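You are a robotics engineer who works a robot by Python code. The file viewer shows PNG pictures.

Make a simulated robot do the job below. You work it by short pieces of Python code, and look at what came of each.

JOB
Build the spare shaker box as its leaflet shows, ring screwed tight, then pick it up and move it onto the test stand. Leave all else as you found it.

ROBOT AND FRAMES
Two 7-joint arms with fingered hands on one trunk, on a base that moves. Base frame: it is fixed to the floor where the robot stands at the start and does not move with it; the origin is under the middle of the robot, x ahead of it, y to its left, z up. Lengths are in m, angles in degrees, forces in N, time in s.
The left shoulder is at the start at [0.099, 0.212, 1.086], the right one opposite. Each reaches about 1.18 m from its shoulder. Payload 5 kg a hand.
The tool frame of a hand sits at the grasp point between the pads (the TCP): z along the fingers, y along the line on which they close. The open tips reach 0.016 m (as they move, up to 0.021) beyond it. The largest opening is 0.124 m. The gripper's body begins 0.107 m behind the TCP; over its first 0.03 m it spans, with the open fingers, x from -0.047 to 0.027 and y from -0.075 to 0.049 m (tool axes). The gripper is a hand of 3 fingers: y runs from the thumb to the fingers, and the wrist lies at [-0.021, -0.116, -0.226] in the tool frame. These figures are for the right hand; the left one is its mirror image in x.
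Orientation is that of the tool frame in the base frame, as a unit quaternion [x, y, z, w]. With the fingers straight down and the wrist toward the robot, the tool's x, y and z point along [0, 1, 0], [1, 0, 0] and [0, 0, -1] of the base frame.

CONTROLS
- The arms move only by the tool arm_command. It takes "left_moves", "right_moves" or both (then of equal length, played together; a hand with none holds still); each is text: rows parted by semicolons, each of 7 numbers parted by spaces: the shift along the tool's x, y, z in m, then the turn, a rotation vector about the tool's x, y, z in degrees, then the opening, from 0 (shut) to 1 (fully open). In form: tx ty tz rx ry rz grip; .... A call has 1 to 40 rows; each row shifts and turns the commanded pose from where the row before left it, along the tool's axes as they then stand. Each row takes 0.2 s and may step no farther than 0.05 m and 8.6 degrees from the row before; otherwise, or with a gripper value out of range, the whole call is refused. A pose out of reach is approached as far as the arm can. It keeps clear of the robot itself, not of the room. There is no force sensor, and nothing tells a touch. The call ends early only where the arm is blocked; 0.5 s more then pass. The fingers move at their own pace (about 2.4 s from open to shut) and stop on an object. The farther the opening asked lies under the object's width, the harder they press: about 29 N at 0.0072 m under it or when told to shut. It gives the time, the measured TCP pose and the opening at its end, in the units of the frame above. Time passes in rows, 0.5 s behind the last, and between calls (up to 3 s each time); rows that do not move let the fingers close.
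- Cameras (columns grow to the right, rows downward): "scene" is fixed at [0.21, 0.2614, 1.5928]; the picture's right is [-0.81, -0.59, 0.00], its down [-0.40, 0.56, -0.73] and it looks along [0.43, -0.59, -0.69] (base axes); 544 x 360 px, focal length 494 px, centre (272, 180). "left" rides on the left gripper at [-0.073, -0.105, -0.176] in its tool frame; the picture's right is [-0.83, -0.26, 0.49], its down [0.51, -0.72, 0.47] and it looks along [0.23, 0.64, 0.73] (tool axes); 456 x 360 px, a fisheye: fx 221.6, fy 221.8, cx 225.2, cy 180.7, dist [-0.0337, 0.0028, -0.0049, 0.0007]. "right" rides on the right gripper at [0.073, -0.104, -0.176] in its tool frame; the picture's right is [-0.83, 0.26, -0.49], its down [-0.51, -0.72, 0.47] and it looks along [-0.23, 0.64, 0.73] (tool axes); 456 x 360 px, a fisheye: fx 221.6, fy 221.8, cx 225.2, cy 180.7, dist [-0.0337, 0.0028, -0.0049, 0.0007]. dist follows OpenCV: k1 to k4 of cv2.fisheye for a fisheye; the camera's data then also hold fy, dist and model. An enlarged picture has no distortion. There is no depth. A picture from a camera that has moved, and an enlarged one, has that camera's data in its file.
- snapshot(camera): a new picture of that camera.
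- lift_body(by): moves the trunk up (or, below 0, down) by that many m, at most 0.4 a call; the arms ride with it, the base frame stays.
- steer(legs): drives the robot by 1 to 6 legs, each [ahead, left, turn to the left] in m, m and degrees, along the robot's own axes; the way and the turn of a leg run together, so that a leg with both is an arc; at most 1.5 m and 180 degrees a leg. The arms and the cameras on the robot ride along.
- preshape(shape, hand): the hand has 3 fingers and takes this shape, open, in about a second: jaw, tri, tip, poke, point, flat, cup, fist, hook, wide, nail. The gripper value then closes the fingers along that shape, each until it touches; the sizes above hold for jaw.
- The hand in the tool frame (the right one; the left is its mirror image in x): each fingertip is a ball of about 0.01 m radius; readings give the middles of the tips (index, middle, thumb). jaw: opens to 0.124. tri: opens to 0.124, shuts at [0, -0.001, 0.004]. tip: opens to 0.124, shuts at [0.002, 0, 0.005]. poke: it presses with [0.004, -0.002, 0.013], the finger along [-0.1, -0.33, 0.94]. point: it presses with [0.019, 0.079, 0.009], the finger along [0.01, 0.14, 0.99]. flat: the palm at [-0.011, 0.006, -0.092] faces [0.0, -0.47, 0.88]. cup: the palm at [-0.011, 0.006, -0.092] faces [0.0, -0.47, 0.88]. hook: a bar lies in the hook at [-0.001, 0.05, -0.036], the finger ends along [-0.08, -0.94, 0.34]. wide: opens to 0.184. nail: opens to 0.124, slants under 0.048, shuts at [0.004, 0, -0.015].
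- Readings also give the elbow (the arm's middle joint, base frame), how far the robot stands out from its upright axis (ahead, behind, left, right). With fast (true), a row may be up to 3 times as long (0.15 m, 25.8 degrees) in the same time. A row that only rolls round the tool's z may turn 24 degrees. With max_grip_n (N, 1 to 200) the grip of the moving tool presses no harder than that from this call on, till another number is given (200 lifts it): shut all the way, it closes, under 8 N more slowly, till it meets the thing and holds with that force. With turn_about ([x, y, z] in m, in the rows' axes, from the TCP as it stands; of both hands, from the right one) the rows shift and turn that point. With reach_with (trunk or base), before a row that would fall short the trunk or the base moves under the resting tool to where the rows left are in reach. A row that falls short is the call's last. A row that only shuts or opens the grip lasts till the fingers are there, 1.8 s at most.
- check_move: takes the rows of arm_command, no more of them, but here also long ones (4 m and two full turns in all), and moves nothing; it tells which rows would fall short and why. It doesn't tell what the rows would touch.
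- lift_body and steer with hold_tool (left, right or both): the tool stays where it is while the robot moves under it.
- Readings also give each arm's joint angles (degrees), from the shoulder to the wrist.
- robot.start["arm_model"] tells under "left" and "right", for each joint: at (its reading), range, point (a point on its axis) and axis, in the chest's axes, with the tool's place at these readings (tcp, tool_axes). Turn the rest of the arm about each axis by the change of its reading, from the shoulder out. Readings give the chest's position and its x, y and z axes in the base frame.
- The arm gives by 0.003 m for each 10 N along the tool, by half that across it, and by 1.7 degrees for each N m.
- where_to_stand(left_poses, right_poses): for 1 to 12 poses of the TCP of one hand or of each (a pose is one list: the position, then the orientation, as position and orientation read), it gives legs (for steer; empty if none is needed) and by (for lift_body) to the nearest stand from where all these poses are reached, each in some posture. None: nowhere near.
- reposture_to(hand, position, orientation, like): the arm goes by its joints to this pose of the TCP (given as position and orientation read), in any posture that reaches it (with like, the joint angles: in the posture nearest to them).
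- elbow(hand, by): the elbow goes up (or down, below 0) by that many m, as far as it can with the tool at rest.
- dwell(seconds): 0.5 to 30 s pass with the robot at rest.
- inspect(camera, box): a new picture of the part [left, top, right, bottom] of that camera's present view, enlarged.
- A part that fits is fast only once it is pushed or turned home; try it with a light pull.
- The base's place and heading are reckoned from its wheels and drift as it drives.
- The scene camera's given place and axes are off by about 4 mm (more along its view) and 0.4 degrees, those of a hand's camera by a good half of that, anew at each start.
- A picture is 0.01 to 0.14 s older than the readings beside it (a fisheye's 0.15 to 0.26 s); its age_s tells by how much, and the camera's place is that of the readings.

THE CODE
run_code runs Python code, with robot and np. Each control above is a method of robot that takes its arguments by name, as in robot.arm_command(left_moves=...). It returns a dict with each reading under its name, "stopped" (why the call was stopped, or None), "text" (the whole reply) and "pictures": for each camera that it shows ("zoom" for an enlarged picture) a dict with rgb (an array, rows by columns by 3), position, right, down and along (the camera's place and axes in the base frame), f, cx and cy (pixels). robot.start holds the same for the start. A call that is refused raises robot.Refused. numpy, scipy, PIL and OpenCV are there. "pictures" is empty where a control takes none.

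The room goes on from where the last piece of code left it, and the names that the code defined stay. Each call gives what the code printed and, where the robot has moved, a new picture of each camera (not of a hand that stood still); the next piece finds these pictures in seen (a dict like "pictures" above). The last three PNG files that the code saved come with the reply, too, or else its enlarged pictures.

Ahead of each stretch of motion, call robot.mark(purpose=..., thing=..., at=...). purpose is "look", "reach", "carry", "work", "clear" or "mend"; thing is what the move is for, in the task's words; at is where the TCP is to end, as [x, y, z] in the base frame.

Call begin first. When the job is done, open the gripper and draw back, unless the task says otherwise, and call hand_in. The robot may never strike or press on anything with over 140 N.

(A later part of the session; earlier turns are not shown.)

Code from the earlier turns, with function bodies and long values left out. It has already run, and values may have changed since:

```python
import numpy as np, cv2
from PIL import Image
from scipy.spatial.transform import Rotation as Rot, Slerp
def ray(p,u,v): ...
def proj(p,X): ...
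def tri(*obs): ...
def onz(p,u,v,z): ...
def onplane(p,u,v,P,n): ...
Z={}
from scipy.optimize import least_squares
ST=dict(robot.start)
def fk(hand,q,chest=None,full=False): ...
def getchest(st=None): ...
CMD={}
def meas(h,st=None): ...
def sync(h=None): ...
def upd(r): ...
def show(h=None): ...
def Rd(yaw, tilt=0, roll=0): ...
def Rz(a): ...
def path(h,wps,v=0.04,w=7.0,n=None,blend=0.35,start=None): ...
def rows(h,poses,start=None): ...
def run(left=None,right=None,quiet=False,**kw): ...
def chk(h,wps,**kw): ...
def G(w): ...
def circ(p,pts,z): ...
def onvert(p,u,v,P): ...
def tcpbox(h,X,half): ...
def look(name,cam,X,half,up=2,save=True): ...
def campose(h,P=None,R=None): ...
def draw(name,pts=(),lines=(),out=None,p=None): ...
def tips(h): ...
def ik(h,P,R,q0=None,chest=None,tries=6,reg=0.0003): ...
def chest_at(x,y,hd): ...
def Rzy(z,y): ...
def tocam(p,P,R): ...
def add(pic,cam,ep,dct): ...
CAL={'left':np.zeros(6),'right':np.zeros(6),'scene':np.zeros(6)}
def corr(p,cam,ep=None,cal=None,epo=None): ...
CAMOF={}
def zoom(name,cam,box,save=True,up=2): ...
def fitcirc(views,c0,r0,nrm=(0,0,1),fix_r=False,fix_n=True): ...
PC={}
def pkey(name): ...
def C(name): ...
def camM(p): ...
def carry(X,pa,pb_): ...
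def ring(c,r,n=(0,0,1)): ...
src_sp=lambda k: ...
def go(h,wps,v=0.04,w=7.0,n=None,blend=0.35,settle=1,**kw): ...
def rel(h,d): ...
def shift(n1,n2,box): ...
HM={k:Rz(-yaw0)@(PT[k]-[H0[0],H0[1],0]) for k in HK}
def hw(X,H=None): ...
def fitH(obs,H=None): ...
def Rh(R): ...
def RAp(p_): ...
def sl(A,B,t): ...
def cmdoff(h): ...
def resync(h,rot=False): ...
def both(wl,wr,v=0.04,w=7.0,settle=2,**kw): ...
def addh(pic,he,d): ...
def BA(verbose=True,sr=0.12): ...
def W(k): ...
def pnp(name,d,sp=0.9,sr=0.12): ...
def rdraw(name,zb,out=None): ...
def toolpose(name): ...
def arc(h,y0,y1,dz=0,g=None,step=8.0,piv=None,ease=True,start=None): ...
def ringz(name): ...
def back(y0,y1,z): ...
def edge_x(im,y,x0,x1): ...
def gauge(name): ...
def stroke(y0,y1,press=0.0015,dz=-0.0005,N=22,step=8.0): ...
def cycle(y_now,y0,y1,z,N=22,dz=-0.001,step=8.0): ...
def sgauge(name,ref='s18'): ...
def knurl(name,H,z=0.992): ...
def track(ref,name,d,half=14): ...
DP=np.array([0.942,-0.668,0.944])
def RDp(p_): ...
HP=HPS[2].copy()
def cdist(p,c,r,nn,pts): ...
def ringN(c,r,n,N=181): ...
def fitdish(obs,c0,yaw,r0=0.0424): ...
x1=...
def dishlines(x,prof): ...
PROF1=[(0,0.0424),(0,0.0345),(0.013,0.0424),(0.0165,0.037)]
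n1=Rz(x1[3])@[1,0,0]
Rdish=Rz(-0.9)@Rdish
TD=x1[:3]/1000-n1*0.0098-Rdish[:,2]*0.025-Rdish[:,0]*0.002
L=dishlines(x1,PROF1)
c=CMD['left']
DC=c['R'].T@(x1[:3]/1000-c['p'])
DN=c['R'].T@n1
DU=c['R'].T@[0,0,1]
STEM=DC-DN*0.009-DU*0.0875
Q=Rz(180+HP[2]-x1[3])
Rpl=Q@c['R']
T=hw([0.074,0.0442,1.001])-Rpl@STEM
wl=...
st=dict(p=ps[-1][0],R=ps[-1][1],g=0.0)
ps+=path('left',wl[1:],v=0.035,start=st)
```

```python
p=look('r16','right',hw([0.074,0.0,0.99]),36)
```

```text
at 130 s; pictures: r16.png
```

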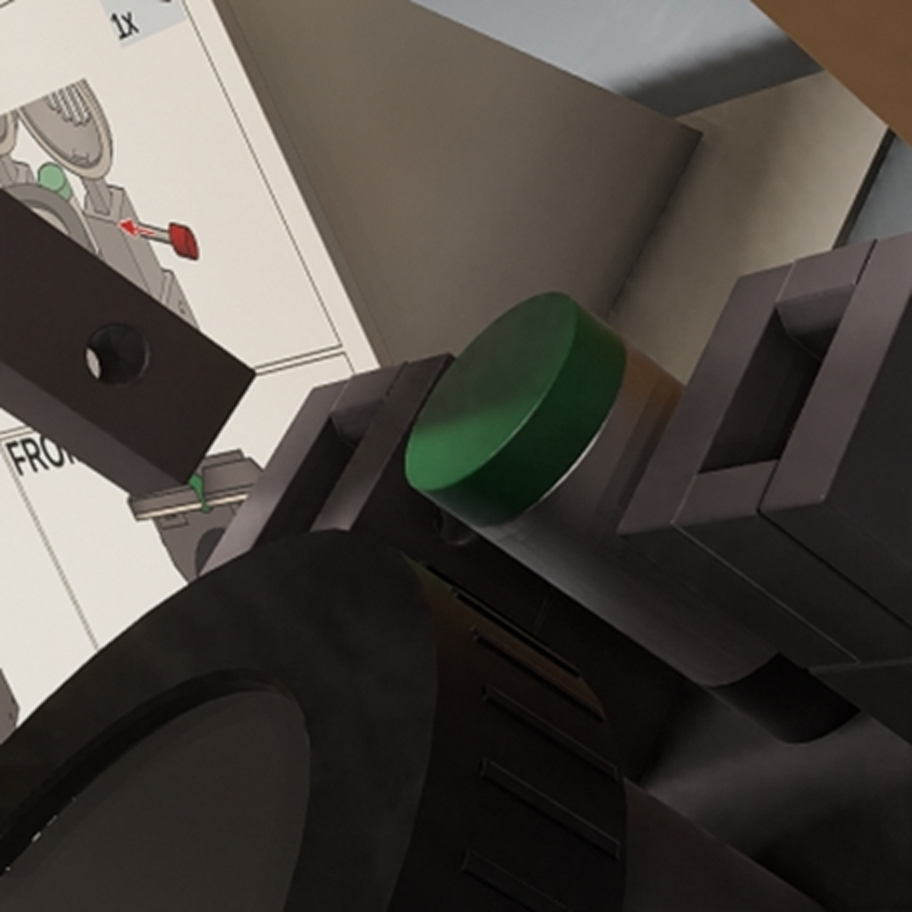

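```python
def pnp2(ds,sp=0.9,sr=0.12):
    def f_(x):
        out=[]
        for name,d in ds.items():
            cam,ep=CAMOF[name]; c2=dict(CAL); c2[cam]=CAL[cam]+x
            out.append((np.atleast_2d(proj(corr(Z[name],cam,ep,c2),np.array([W(k) for k in d])))-np.array(list(d.values()),float)).ravel()/1.3)
        return np.r_[np.concatenate(out),x/([sp]*3+[sr]*3)]
    s_=least_squares(f_,np.zeros(6),loss='soft_l1',f_scale=2)
    for name in ds: PC[pkey(name)]=s_.x
    print(list(ds),s_.x.round(2),(s_.fun[:-6]*1.3).round(1))
def wh(X,H=None):
    H=HP if H is None else H
    return Rz(-H[2])@(np.array(X)-[H[0],H[1],0])
pnp2({'l28':{'L+-':(475,299),'L++':(390,360),'L-+':(431,524),'L--':(557,444),'holeLi':(545,373),'R++':(710,131),'R+-':(864,24),'R-+':(817,279),'boxbotL':(513,147),'leafBR':(341,572)}})
pnp2({'r15':{'L+-':(781,437),'L++':(702,455),'boxL':(838,115)},'r16':{'L+-':(451,353),'L++':(315,387),'R++':(739,276),'R-+':(617,534),'R--':(820,502)}})
l28,r15,r16=C('l28'),C('r15'),C('r16')
SP={}
for k,o in {'--':[(l28,446,442),(r15,621,513),(r16,186,485)],'-+':[(l28,404,470),(r15,590,519)],'+-':[(l28,411,367),(r15,664,448),(r16,256,376)],'hole':[(l28,381,394),(r15,581,437),(r16,118,354)],'top--':[(l28,275,417),(r15,414,372)]}.items():
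    X,e=tri(*o); SP[k]=wh(X); print(k,SP[k],e*1000)
# socket mouth from the earlier top view
l25=C('l25')
for k,uv in dict(a=(242,600),b=(307,554),c=(277,650),d=(347,603),e=(256,602),f=(290,643)).items(): print(k,wh(onz(l25,*uv,HM['L++'][2])))
print(HM['L++'],HM['holeL'])
```

```text
['l28'] [-0.78 -3.37 -0.24 -0.14 -0.13  0.15] [  1.9  -1.3 -26.3  15.9  -0.1  -4.5  -2.9  -1.2  -0.5   0.9   2.3  -0.4   0.1   0.5   1.4  -1.3  -0.4   4.6   0.1   0.8]
['r15', 'r16'] [ 0.51 -1.23  1.35  0.08 -0.12  0.04] [-1.9 -0.8 -1.5  0.4 -1.1  8.2 -2.2 -0.2  1.6 -1.9  0.9  0.9  1.6 -1.  -0.   0.4]
-- [0.0635 0.0406 1.0026] [0.125  0.2374 0.2783]
-+ [0.0628 0.0506 1.004 ] [0.1652 0.1652]
+- [0.0788 0.0405 1.0024] [0.3905 0.1339 0.3771]
hole [0.0713 0.04   1.018 ] [0.2994 0.2438 0.1532]
top-- [0.0652 0.0423 1.0494] [0.2932 0.2932]
a [0.0842 0.0376 0.9874]
b [0.0648 0.0373 0.9874]
c [0.0841 0.0502 0.9874]
d [0.0642 0.0501 0.9874]
e [0.0817 0.0396 0.9874]
f [0.0806 0.0504 0.9874]
[0.0898 0.0597 0.9874] [0.0741 0.0599 0.9757]
at 130 s; pictures: none, as the robot has not moved
```

```python
xd=fitdish([(l28,0,[(0,538),(120,503),(230,452),(300,395),(337,330)]),(l28,0.004,[(0,258),(130,222),(230,228)]),(r15,0,[(30,212),(150,315),(250,365),(340,384)]),(r15,0.013,[(100,0),(300,75),(400,165),(455,240)])],hw([0.064,0.046,1.09]),174.4)
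print(wh(xd[:3]/1000),xd[3]-180-HP[2])
def stemlines(c,R=np.eye(3),a=0.0078,b=0.006,h=0.047):
    P=lambda i,j,k:hw(np.array(c)+R@[i*a,j*b,k*h])
    return [[P(-1,-1,0),P(1,-1,0),P(1,1,0),P(-1,1,0),P(-1,-1,0)]]+[[P(i,j,0),P(i,j,1)] for i in(-1,1) for j in (-1,1)]
def socklines(sy):
    z=HM['L++'][2]
    return [[hw([0.074+i*a,sy+j*b,z]) for i,j in((-1,-1),(1,-1),(1,1),(-1,1),(-1,-1))] for a,b in((0.0156,0.0155),(0.0098,0.0063))]
L=stemlines([0.0712,0.0463,1.0027])+socklines(0.0442)+dishlines(xd,PROF1[:3])
draw('l28',[],L,'o1',l28);draw('r15',[],L,'o2',r15)
```

```text
[ 640.17 -385.   1090.23  177.73    3.4    39.23] [ 0.3 -9.2 -6.2 -1.2  9.4  1.2  2.6 -0.7 -1.3  4.8  4.2  0.3 -3.6 -0.1 -3.6 -0.2]
[0.0657 0.0458 1.0902] 3.340485092671752
at 130 s; pictures: o1.png, o2.png
```

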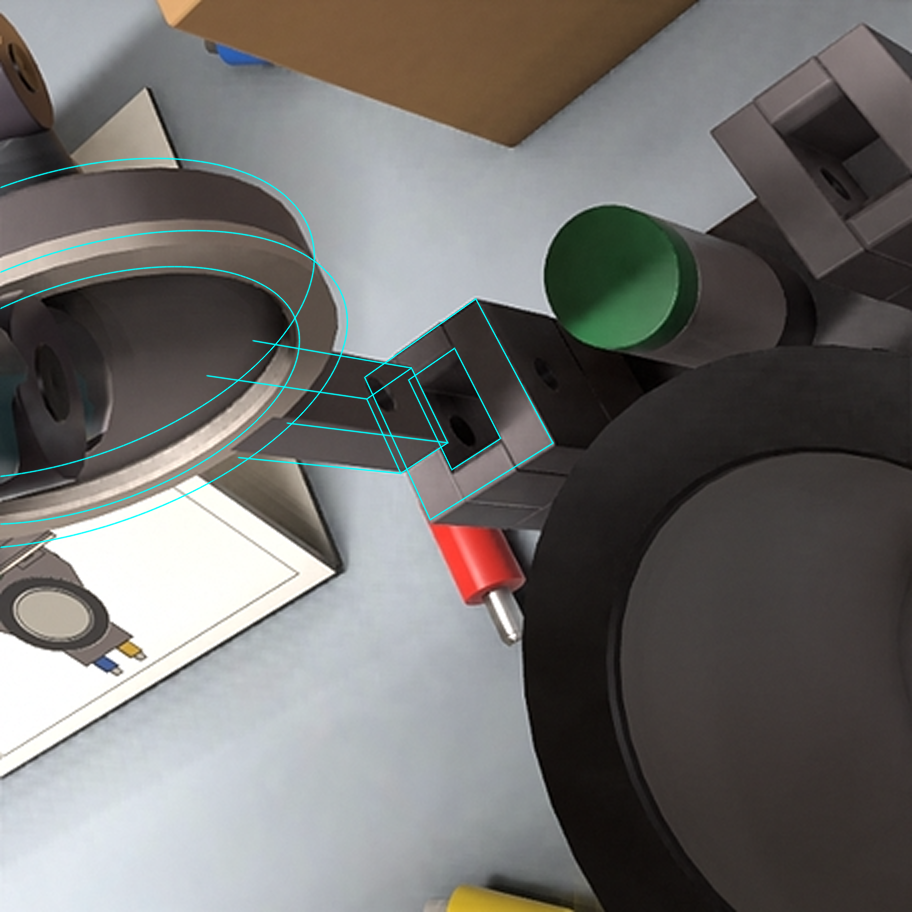

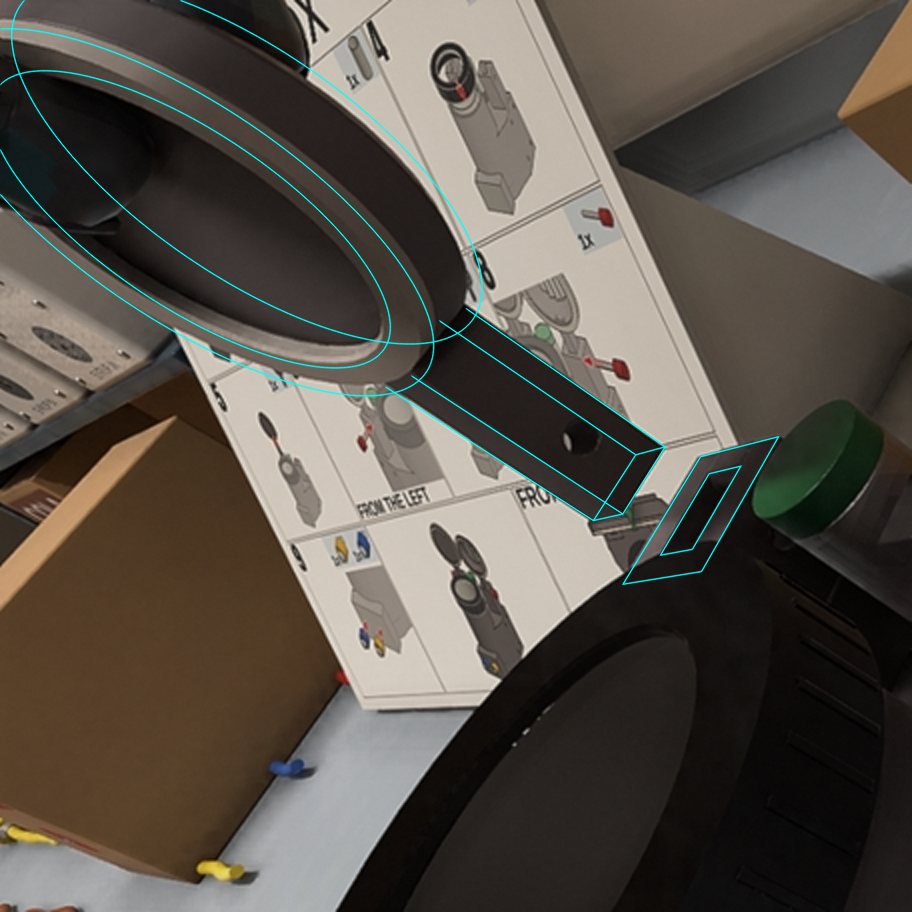

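```python
def hv(d): return Rz(HP[2])@np.array(d,float)
def about(h,piv,rv_h,d_h):
    # new pose: turn by rv (housing axes, deg) about the world point piv, then shift by d (housing axes)
    c=CMD[h]; Q=Rot.from_rotvec(np.radians(hv(rv_h))).as_matrix()
    return piv+Q@(c['p']-piv)+hv(d_h),Q@c['R']
P,R=about('left',hw([0.0712,0.0463,1.0027]),[0,-1.0,0],[0.0028,-0.0022,-0.012])
r=go('left',[(P,R,None)],n=4,settle=2)
p=look('l29','left',hw([0.074,0.03,0.995]),40)
p=look('r17','right',hw([0.074,0.01,0.995]),40)
```

```text
left p [ 0.6487 -0.3991  1.1   ] err mm [-0.1106  0.6236  0.0986] rot err [-0.12  0.17 -0.43] gap 0.0082 q [86.5, 40.3, -81.4, 127.1, 39.7, -107.6, 70.4] elbow [0.5039, -0.0009, 1.2823]
at 132 s; pictures: scene, left, l29.png, r17.png
```

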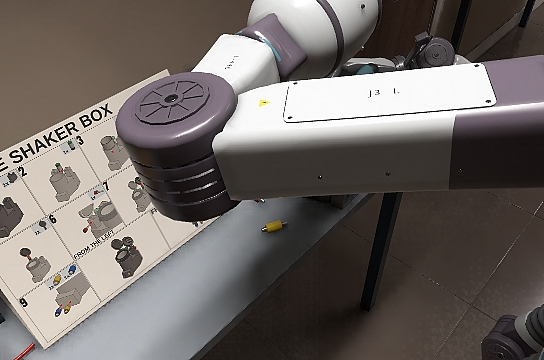

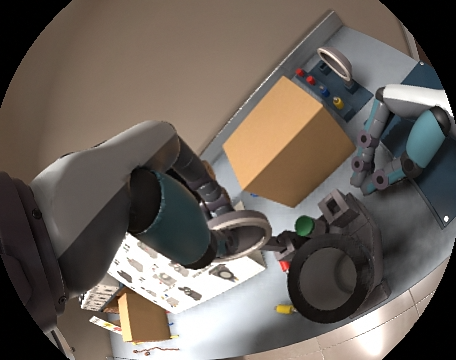

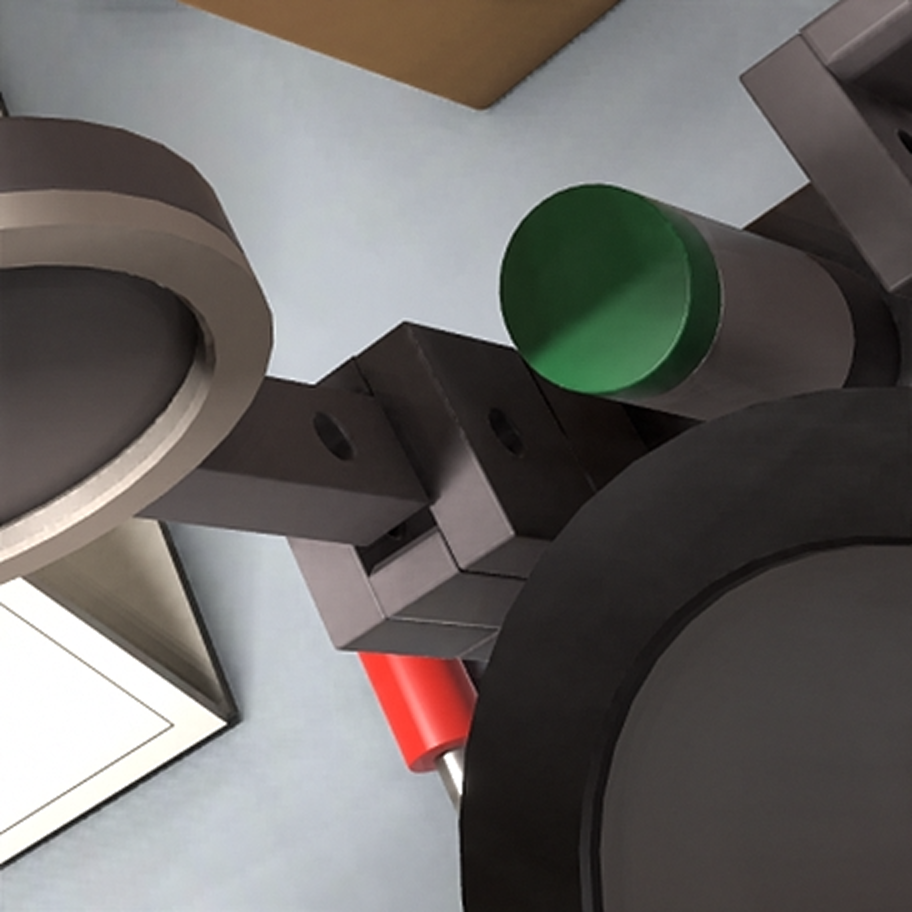

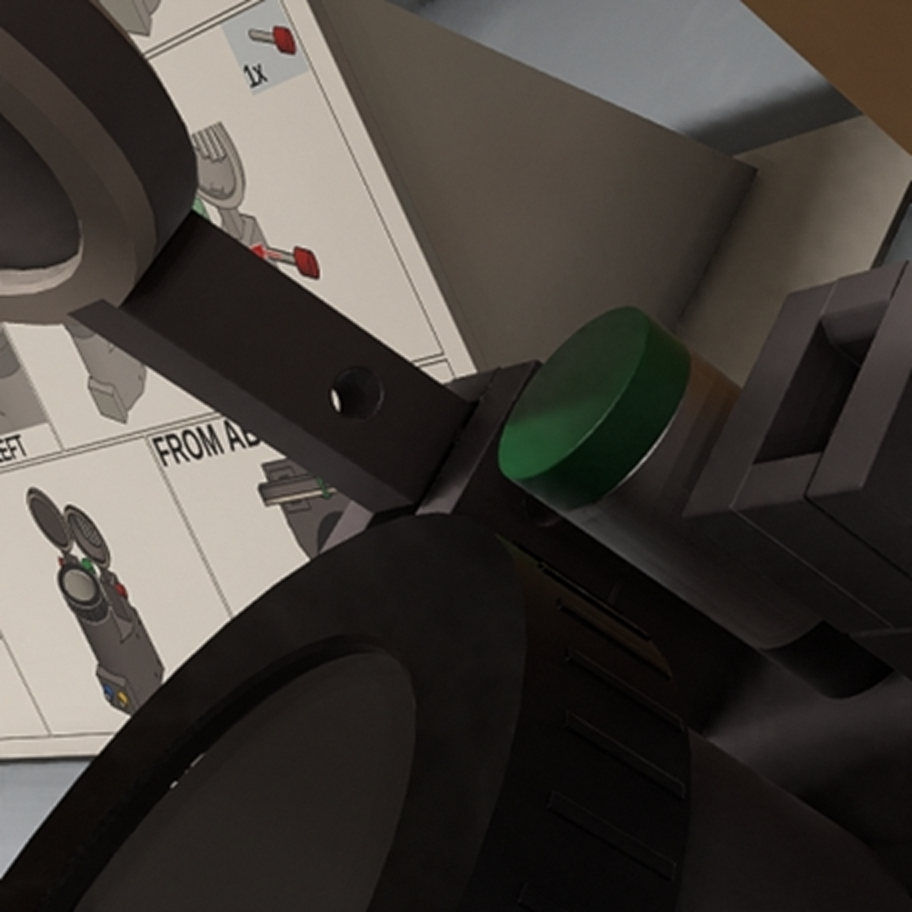

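```python
HM['Lseam2']=np.array([0.0896,0.0376,HM['L++'][2]])
pnp2({'l29':{'L+-':(405,321),'L-+':(336,649),'L--':(513,534),'holeLi':(505,431),'R++':(739,77),'R-+':(889,291),'boxbotL':(483,109),'leafBR':(238,719),'Lseam':(461,571),'Lseam2':(355,357)}},sp=1.5)
pnp2({'r17':{'L+-':(538,361),'R++':(789,294),'R-+':(685,517),'R--':(865,488),'Lseam2':(497,368)}},sp=1.2)
l29,r17=C('l29'),C('r17')
for k,o in {'--':[(l29,429,501),(r17,413,505)],'-+':[(l29,369,545),(r17,371,511)],'+-':[(l29,376,397),(r17,475,406)],'hole':[(l29,333,436),(r17,356,393)],'top--':[(l29,197,469),(r17,105,300)]}.items():
    X,e=tri(*o); SP[k]=wh(X); print(k,SP[k],e*1000)
zt=HM['L++'][2]
print('mouth',wh(onz(l29,370,575,zt)),wh(onz(l29,440,530,zt)),wh(onz(l29,385,618,zt)))
```

```text
['l29'] [ 0.77 -5.63  0.84 -0.63 -0.15  0.5 ] [-0.1  0.3  1.7 -3.3 -0.1 -0.4 -1.8  1.7  0.7 -0.3  1.5  0.5 -0.8  2.4 -0.5  1.6 -2.7 -1.4  0.8 -0.5]
['r17'] [-0.62 -0.91  1.3   0.08  0.15  0.05] [-2.1 -0.9  1.5 -0.4  0.7 -0.9 -3.2  1.1  3.   0.9]
-- [0.0666 0.0364 0.989 ] [0.3104 0.3104]
-+ [0.0664 0.0474 0.9892] [0.0237 0.0237]
+- [0.0829 0.0372 0.988 ] [0.0412 0.0412]
hole [0.0747 0.0365 1.0042] [0.162 0.162]
top-- [0.0658 0.0349 1.0387] [0.0966 0.0966]
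mouth [0.0637 0.0503 0.9874] [0.0636 0.0377 0.9874] [0.058  0.0509 0.9874]
at 132 s; pictures: none, as the robot has not moved
```

```python
d1=hv([-0.0005,0.0014,0])
r=go('left',[(rel('left',d1),None,None),(rel('left',d1+[0,0,-0.008]),None,None)],v=0.003,blend=0,settle=1)
print(ST['left_fingertips'])
p=look('r18','right',hw([0.074,0.01,0.995]),40)
print(shift('r17','r18',(320,355,395,430)),shift('r17','r18',(760,270,880,500)), proj(r17,hw(SP['hole'])+d1+[0,0,-0.008])-proj(r17,hw(SP['hole'])))
```

```text
left p [ 0.6483 -0.3986  1.0989] err mm [-0.1498 -0.3186  6.9986] rot err [-0.14 -0.18 -0.33] gap 0.0086 q [86.1, 40.4, -81.4, 127.1, 39.2, -107.4, 70.5] elbow [0.5059, -0.0009, 1.2731]
[[-0.0072, 0.0121, 0.0048], [0.016, 0.0116, 0.0035], [-0.0003, -0.0138, 0.0023]]
(array([11.76,  9.25]), 0.986) (array([ 9.73, -2.3 ]), 0.991) [38.8936 36.0906]
at 133 s; pictures: scene, r18.png
```

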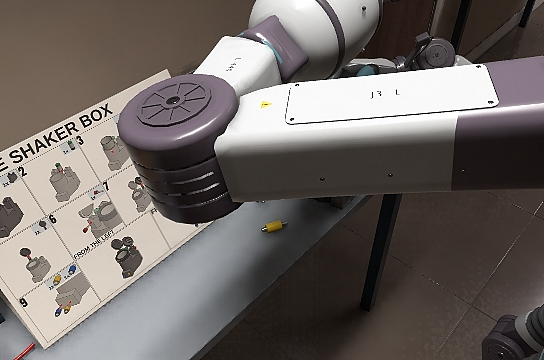

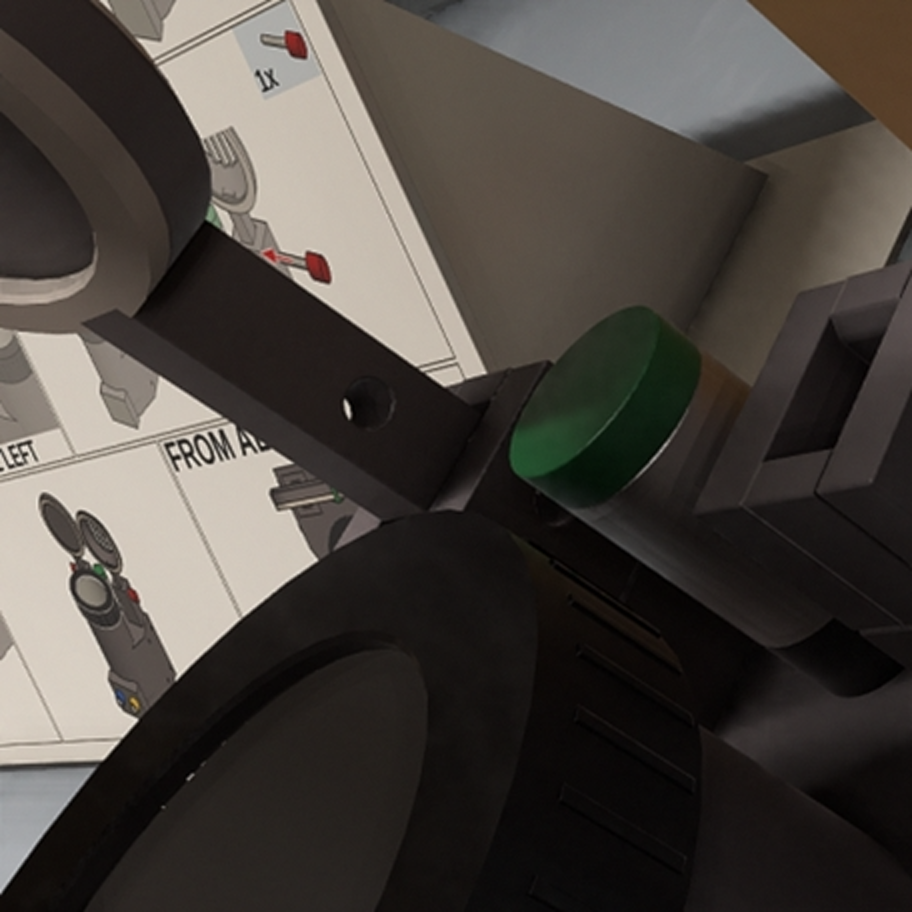

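```python
p=look('l30','left',hw([0.072,0.044,0.988]),22)
p=look('r19','right',hw([0.072,0.044,0.988]),22)
for nme in('l30','r19'):
    im=Z[nme]['rgb'].astype(float)/255; Image.fromarray((np.clip(im**0.6*1.15,0,1)*255).astype(np.uint8)).save(nme+'.png')
```

```text
at 133 s; pictures: l30.png, r19.png
```

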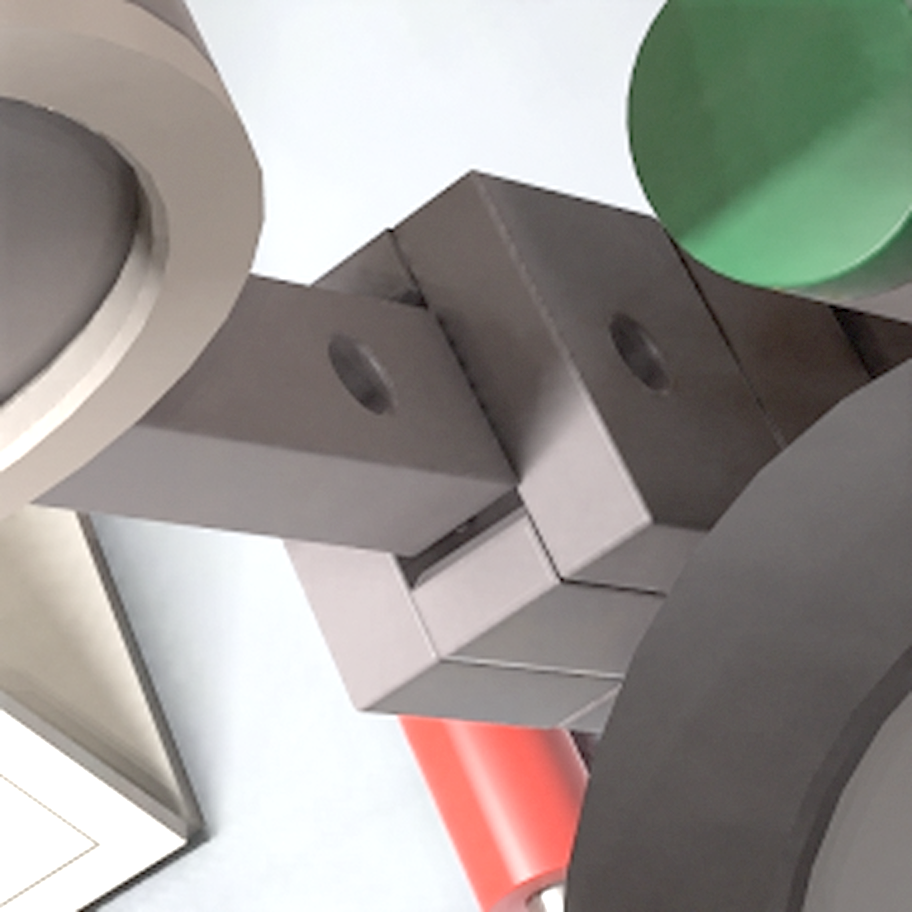

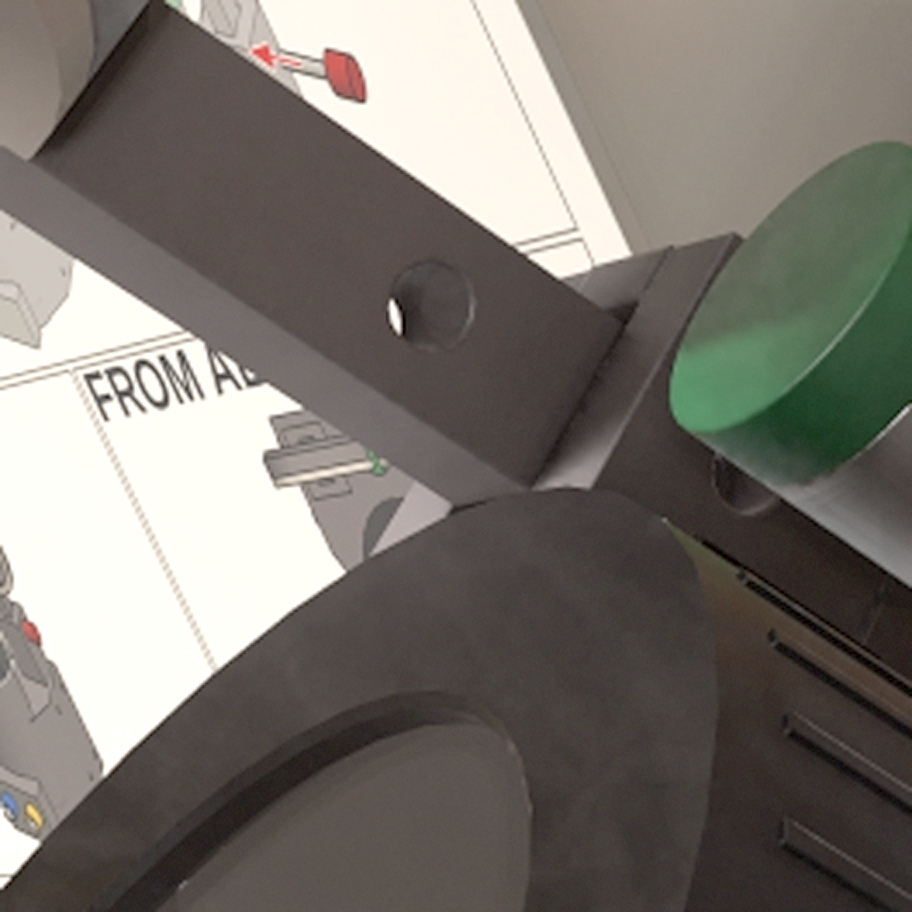

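```python
c=CMD['left']; p0=c['p'].copy(); R=c['R']; d1=hv([0,0.0008,0])
ps=[(p0+[0,0,0.004],R,0),(p0+[0,0,0.0066],R,0),(p0+d1+[0,0,0.0066],R,0),(p0+d1+[0,0,0.006],R,0),(p0+d1+[0,0,0.004],R,0),(p0+d1+[0,0,0.002],R,0),(p0+d1+[0,0,0.002],R,0)]
r=run(left=ps)
def bright(nme,g=0.6):
    im=Z[nme]['rgb'].astype(float)/255; Image.fromarray((np.clip(im**g*1.15,0,1)*255).astype(np.uint8)).save(nme+'.png')
p=look('l31','left',hw([0.072,0.044,0.988]),22);bright('l31')
```

```text
left p [ 0.6485 -0.3988  1.1   ] err mm [-0.0279 -1.3148  6.0986] rot err [-0.05  0.06 -0.28] gap 0.0085 q [86.1, 40.5, -81.3, 127.2, 39.3, -107.7, 70.2] elbow [0.5027, 0.0015, 1.2753]
at 135 s; pictures: scene, l31.png
```

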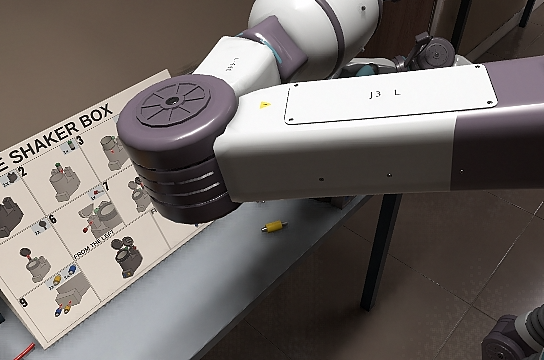

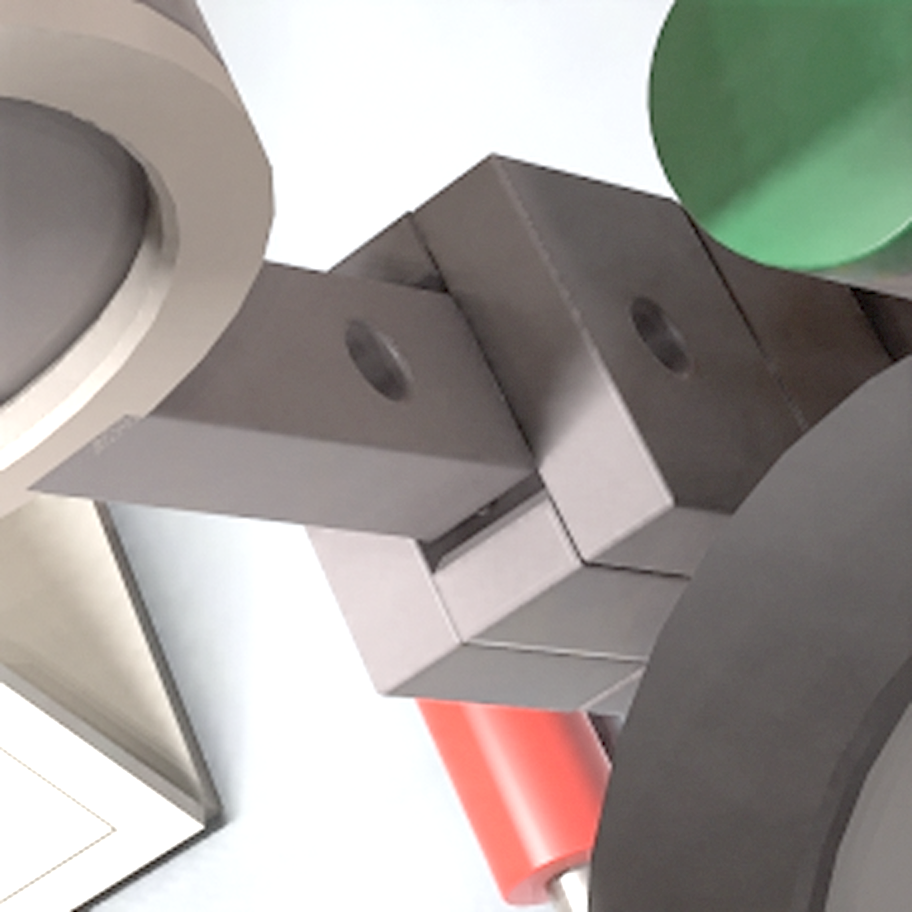

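```python
r=go('left',[(rel('left',[0,0,0.0068]),None,None)],n=2,settle=2)
p=look('l32','left',hw([0.072,0.044,0.988]),22);bright('l32')
p=look('r20','right',hw([0.072,0.044,0.988]),22);bright('r20')
```

```text
left p [ 0.6469 -0.397   1.1003] err mm [-1.6279  0.4852 -0.4014] rot err [ 0.05  0.15 -0.35] gap 0.0083 q [87.2, 40.6, -81.6, 127.5, 40.1, -107.7, 70.5] elbow [0.5026, -0.0, 1.28]
at 136 s; pictures: scene, l32.png, r20.png
```

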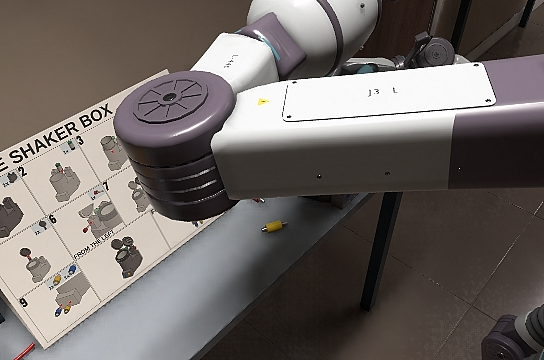

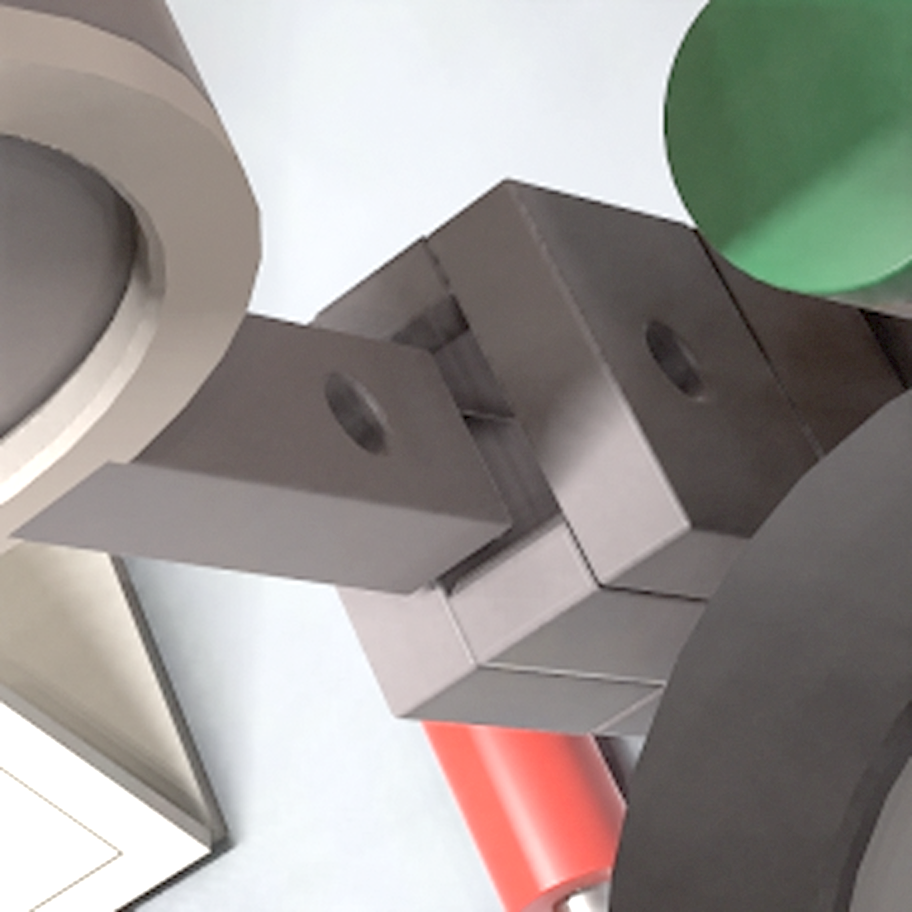

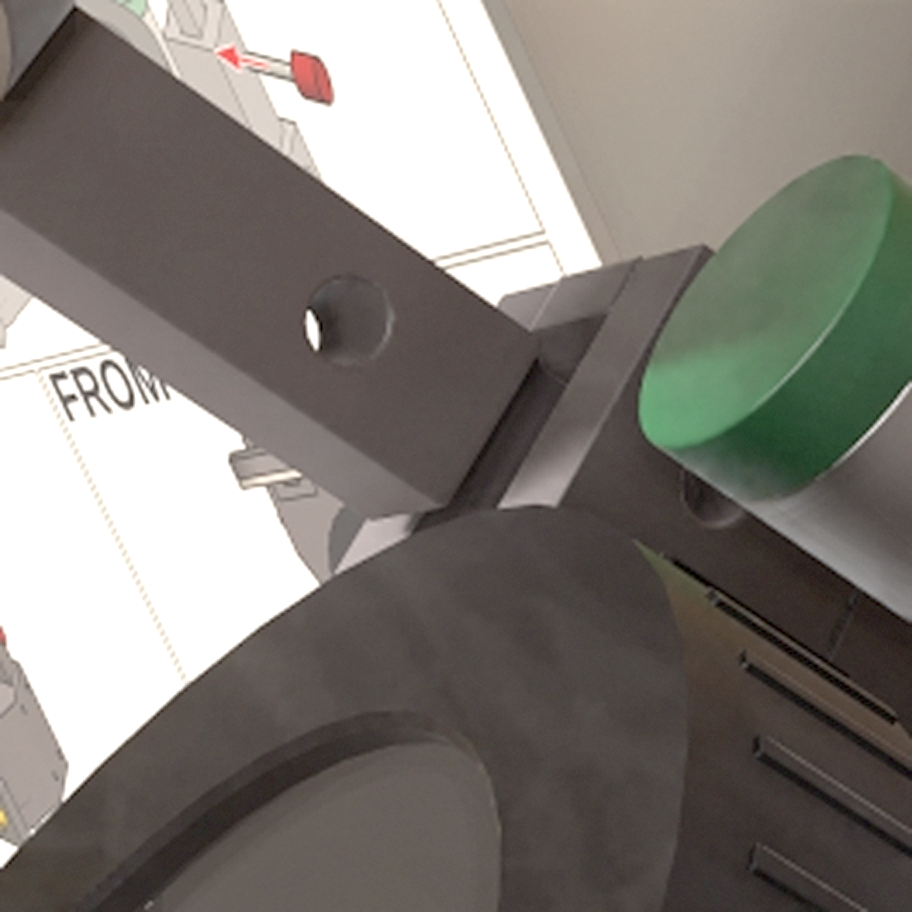

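```python
pnp2({'l32':{'L+-':(508,179),'L--':(691,529),'L-+':(398,716),'Lseam':(602,587),'Lseam2':(426,237),'holeLi':(674,359)}},sp=1.5,sr=0.2)
pnp2({'r20':{'L+-':(701,246),'Lseam2':(639,259),'L++':(505,298)}},sp=1.2)
l32,r20=C('l32'),C('r20')
for k,o in {'--':[(l32,513,526),(r20,445,508)],'-+':[(l32,411,593),(r20,369,519)],'+-':[(l32,428,349),(r20,541,346)],'hole':[(l32,355,412),(r20,349,320)],'top--':[(l32,108,463),(r20,-50,70)]}.items():
    X,e=tri(*o); SP[k]=wh(X); print(k,SP[k],e*1000)
print('mouth',wh(onz(l32,447,597,zt)),wh(onz(l32,563,514,zt)),wh(onz(l32,477,665,zt)),wh(onz(l32,452,290,zt)))
```

```text
['l32'] [-0.37 -1.19  3.48  0.05  0.03  0.24] [ 1.2 -1.1  0.1 -2.5  0.4  0.4 -2.1  0.2  1.3  0.1 -1.1  3.8]
['r20'] [-0.    0.11  0.44  0.06  0.04  0.06] [-0.9  0.5  0.7  2.1  0.2 -4.5]
-- [0.0648 0.041  0.9898] [0.0412 0.0412]
-+ [0.0645 0.0516 0.9906] [0.0995 0.0995]
+- [0.0803 0.0409 0.9899] [0.2476 0.2476]
hole [0.0729 0.0407 1.0052] [0.0666 0.0666]
top-- [0.0674 0.0388 1.0418] [3.318 3.318]
mouth [0.064  0.0506 0.9874] [0.0644 0.0378 0.9874] [0.0582 0.0508 0.9874] [0.0846 0.0377 0.9874]
at 136 s; pictures: none, as the robot has not moved
```

```python
r=go('left',[(rel('left',hv([0.0014,-0.0025,-0.001])),None,None)],n=2,settle=3)
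p=look('l33','left',hw([0.072,0.044,0.988]),22);bright('l33')
p=look('r21','right',hw([0.072,0.044,0.988]),22);bright('r21')
```

```text
left p [ 0.6502 -0.3988  1.0993] err mm [ 0.523   1.3101 -0.4014] rot err [ 0.05  0.15 -0.35] gap 0.0083 q [87.1, 40.3, -81.7, 127.0, 39.9, -107.6, 70.5] elbow [0.5079, -0.003, 1.2767]
at 137 s; pictures: scene, l33.png, r21.png
```

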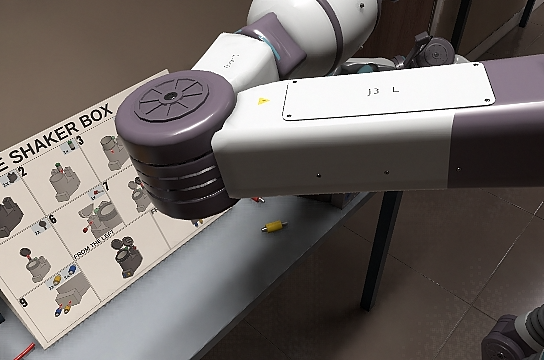

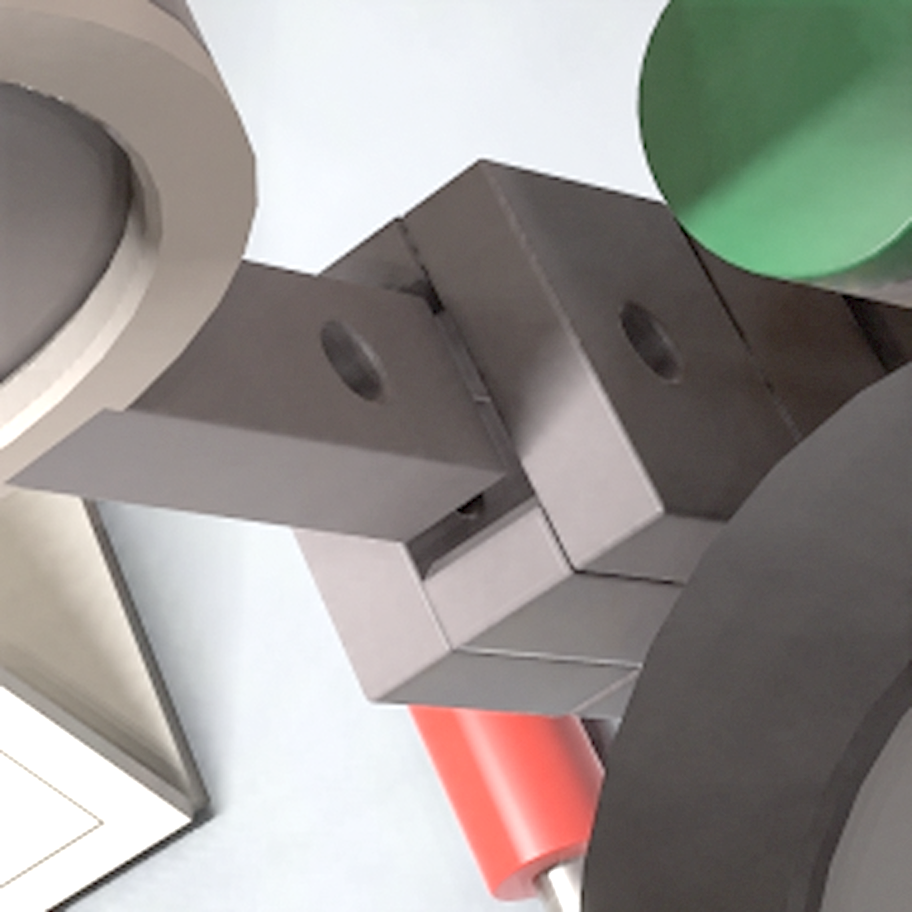

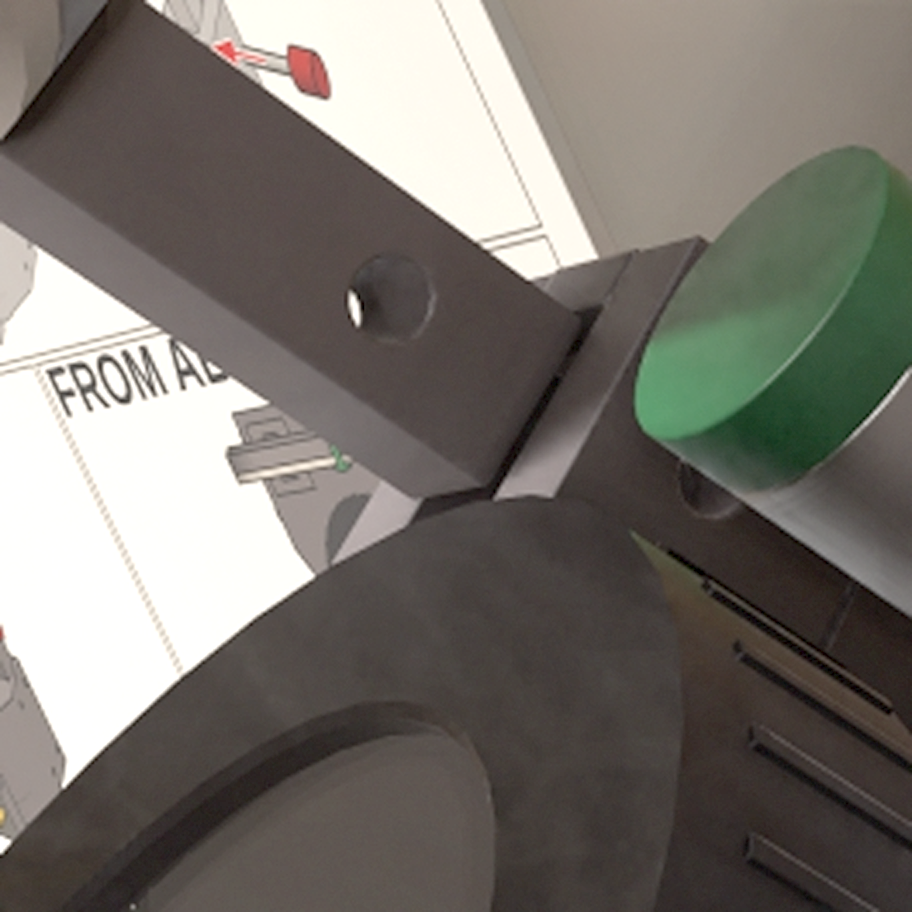

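```python
r=go('left',[(rel('left',[0,0,-0.007]),None,None)],v=0.002,settle=1)
p=look('l34','left',hw([0.072,0.044,0.988]),22);bright('l34')
```

```text
left p [ 0.6504 -0.3986  1.0923] err mm [ 0.723   1.5101 -0.4014] rot err [ 0.14  0.22 -0.34] gap 0.0083 q [86.5, 40.3, -82.1, 126.9, 39.2, -107.3, 70.6] elbow [0.5037, -0.0026, 1.2734]
at 138 s; pictures: scene, left, l34.png
```

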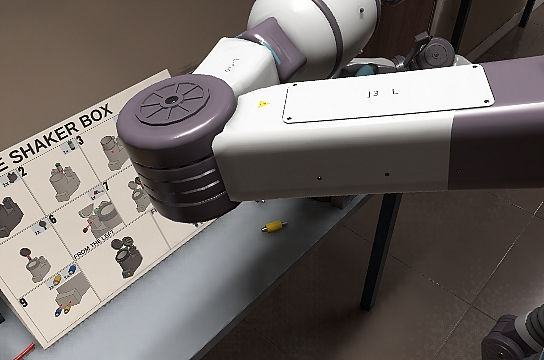

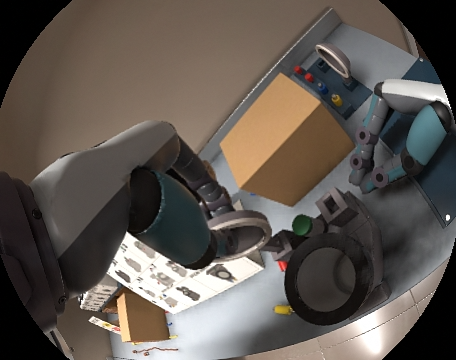

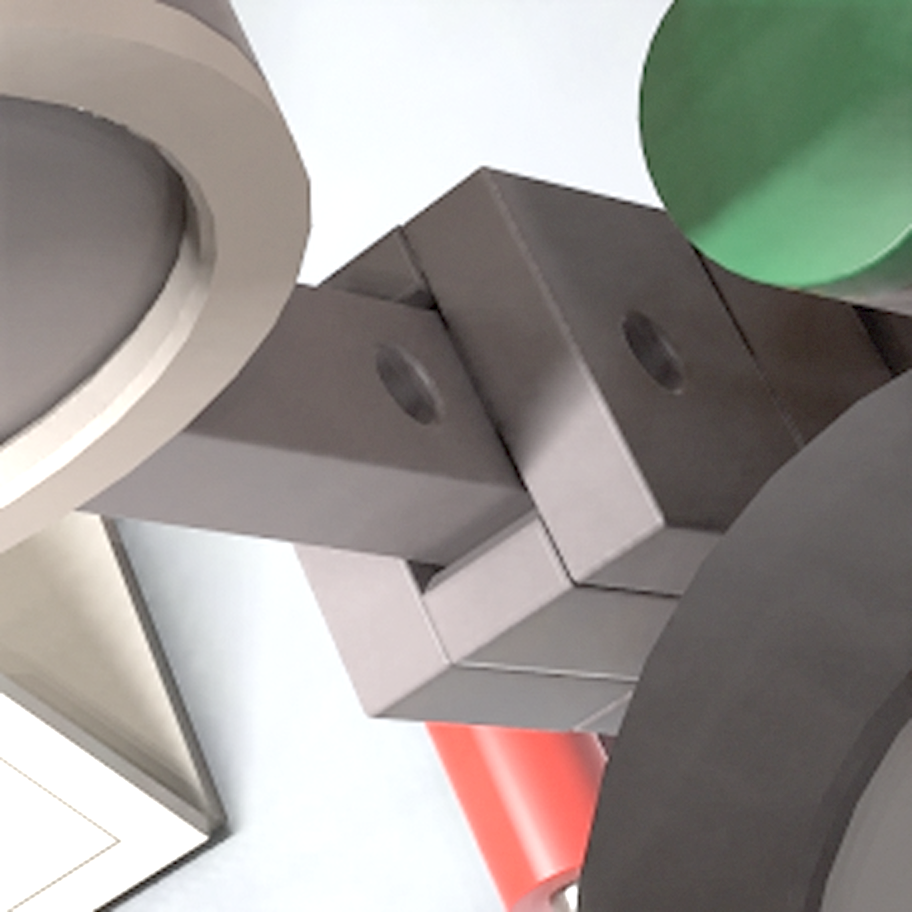

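```python
r=go('left',[(rel('left',[0,0,-0.025]),None,None)],v=0.005,settle=1); print(ST['left_fingertips'])
p=look('l35','left',hw([0.072,0.044,0.988]),26);bright('l35')
p=look('r22','right',hw([0.072,0.044,1.0]),36);bright('r22')
```

```text
left p [ 0.6493 -0.4001  1.0703] err mm [-0.377   0.0101  2.5986] rot err [ 0.2  -0.02 -0.38] gap 0.0084 q [84.7, 40.1, -83.2, 126.3, 36.8, -106.3, 71.0] elbow [0.5027, -0.0044, 1.2602]
[[-0.0072, 0.0121, 0.0048], [0.0156, 0.0135, 0.004], [-0.0003, -0.0138, 0.0023]]
at 140 s; pictures: scene, left, l35.png, r22.png
```

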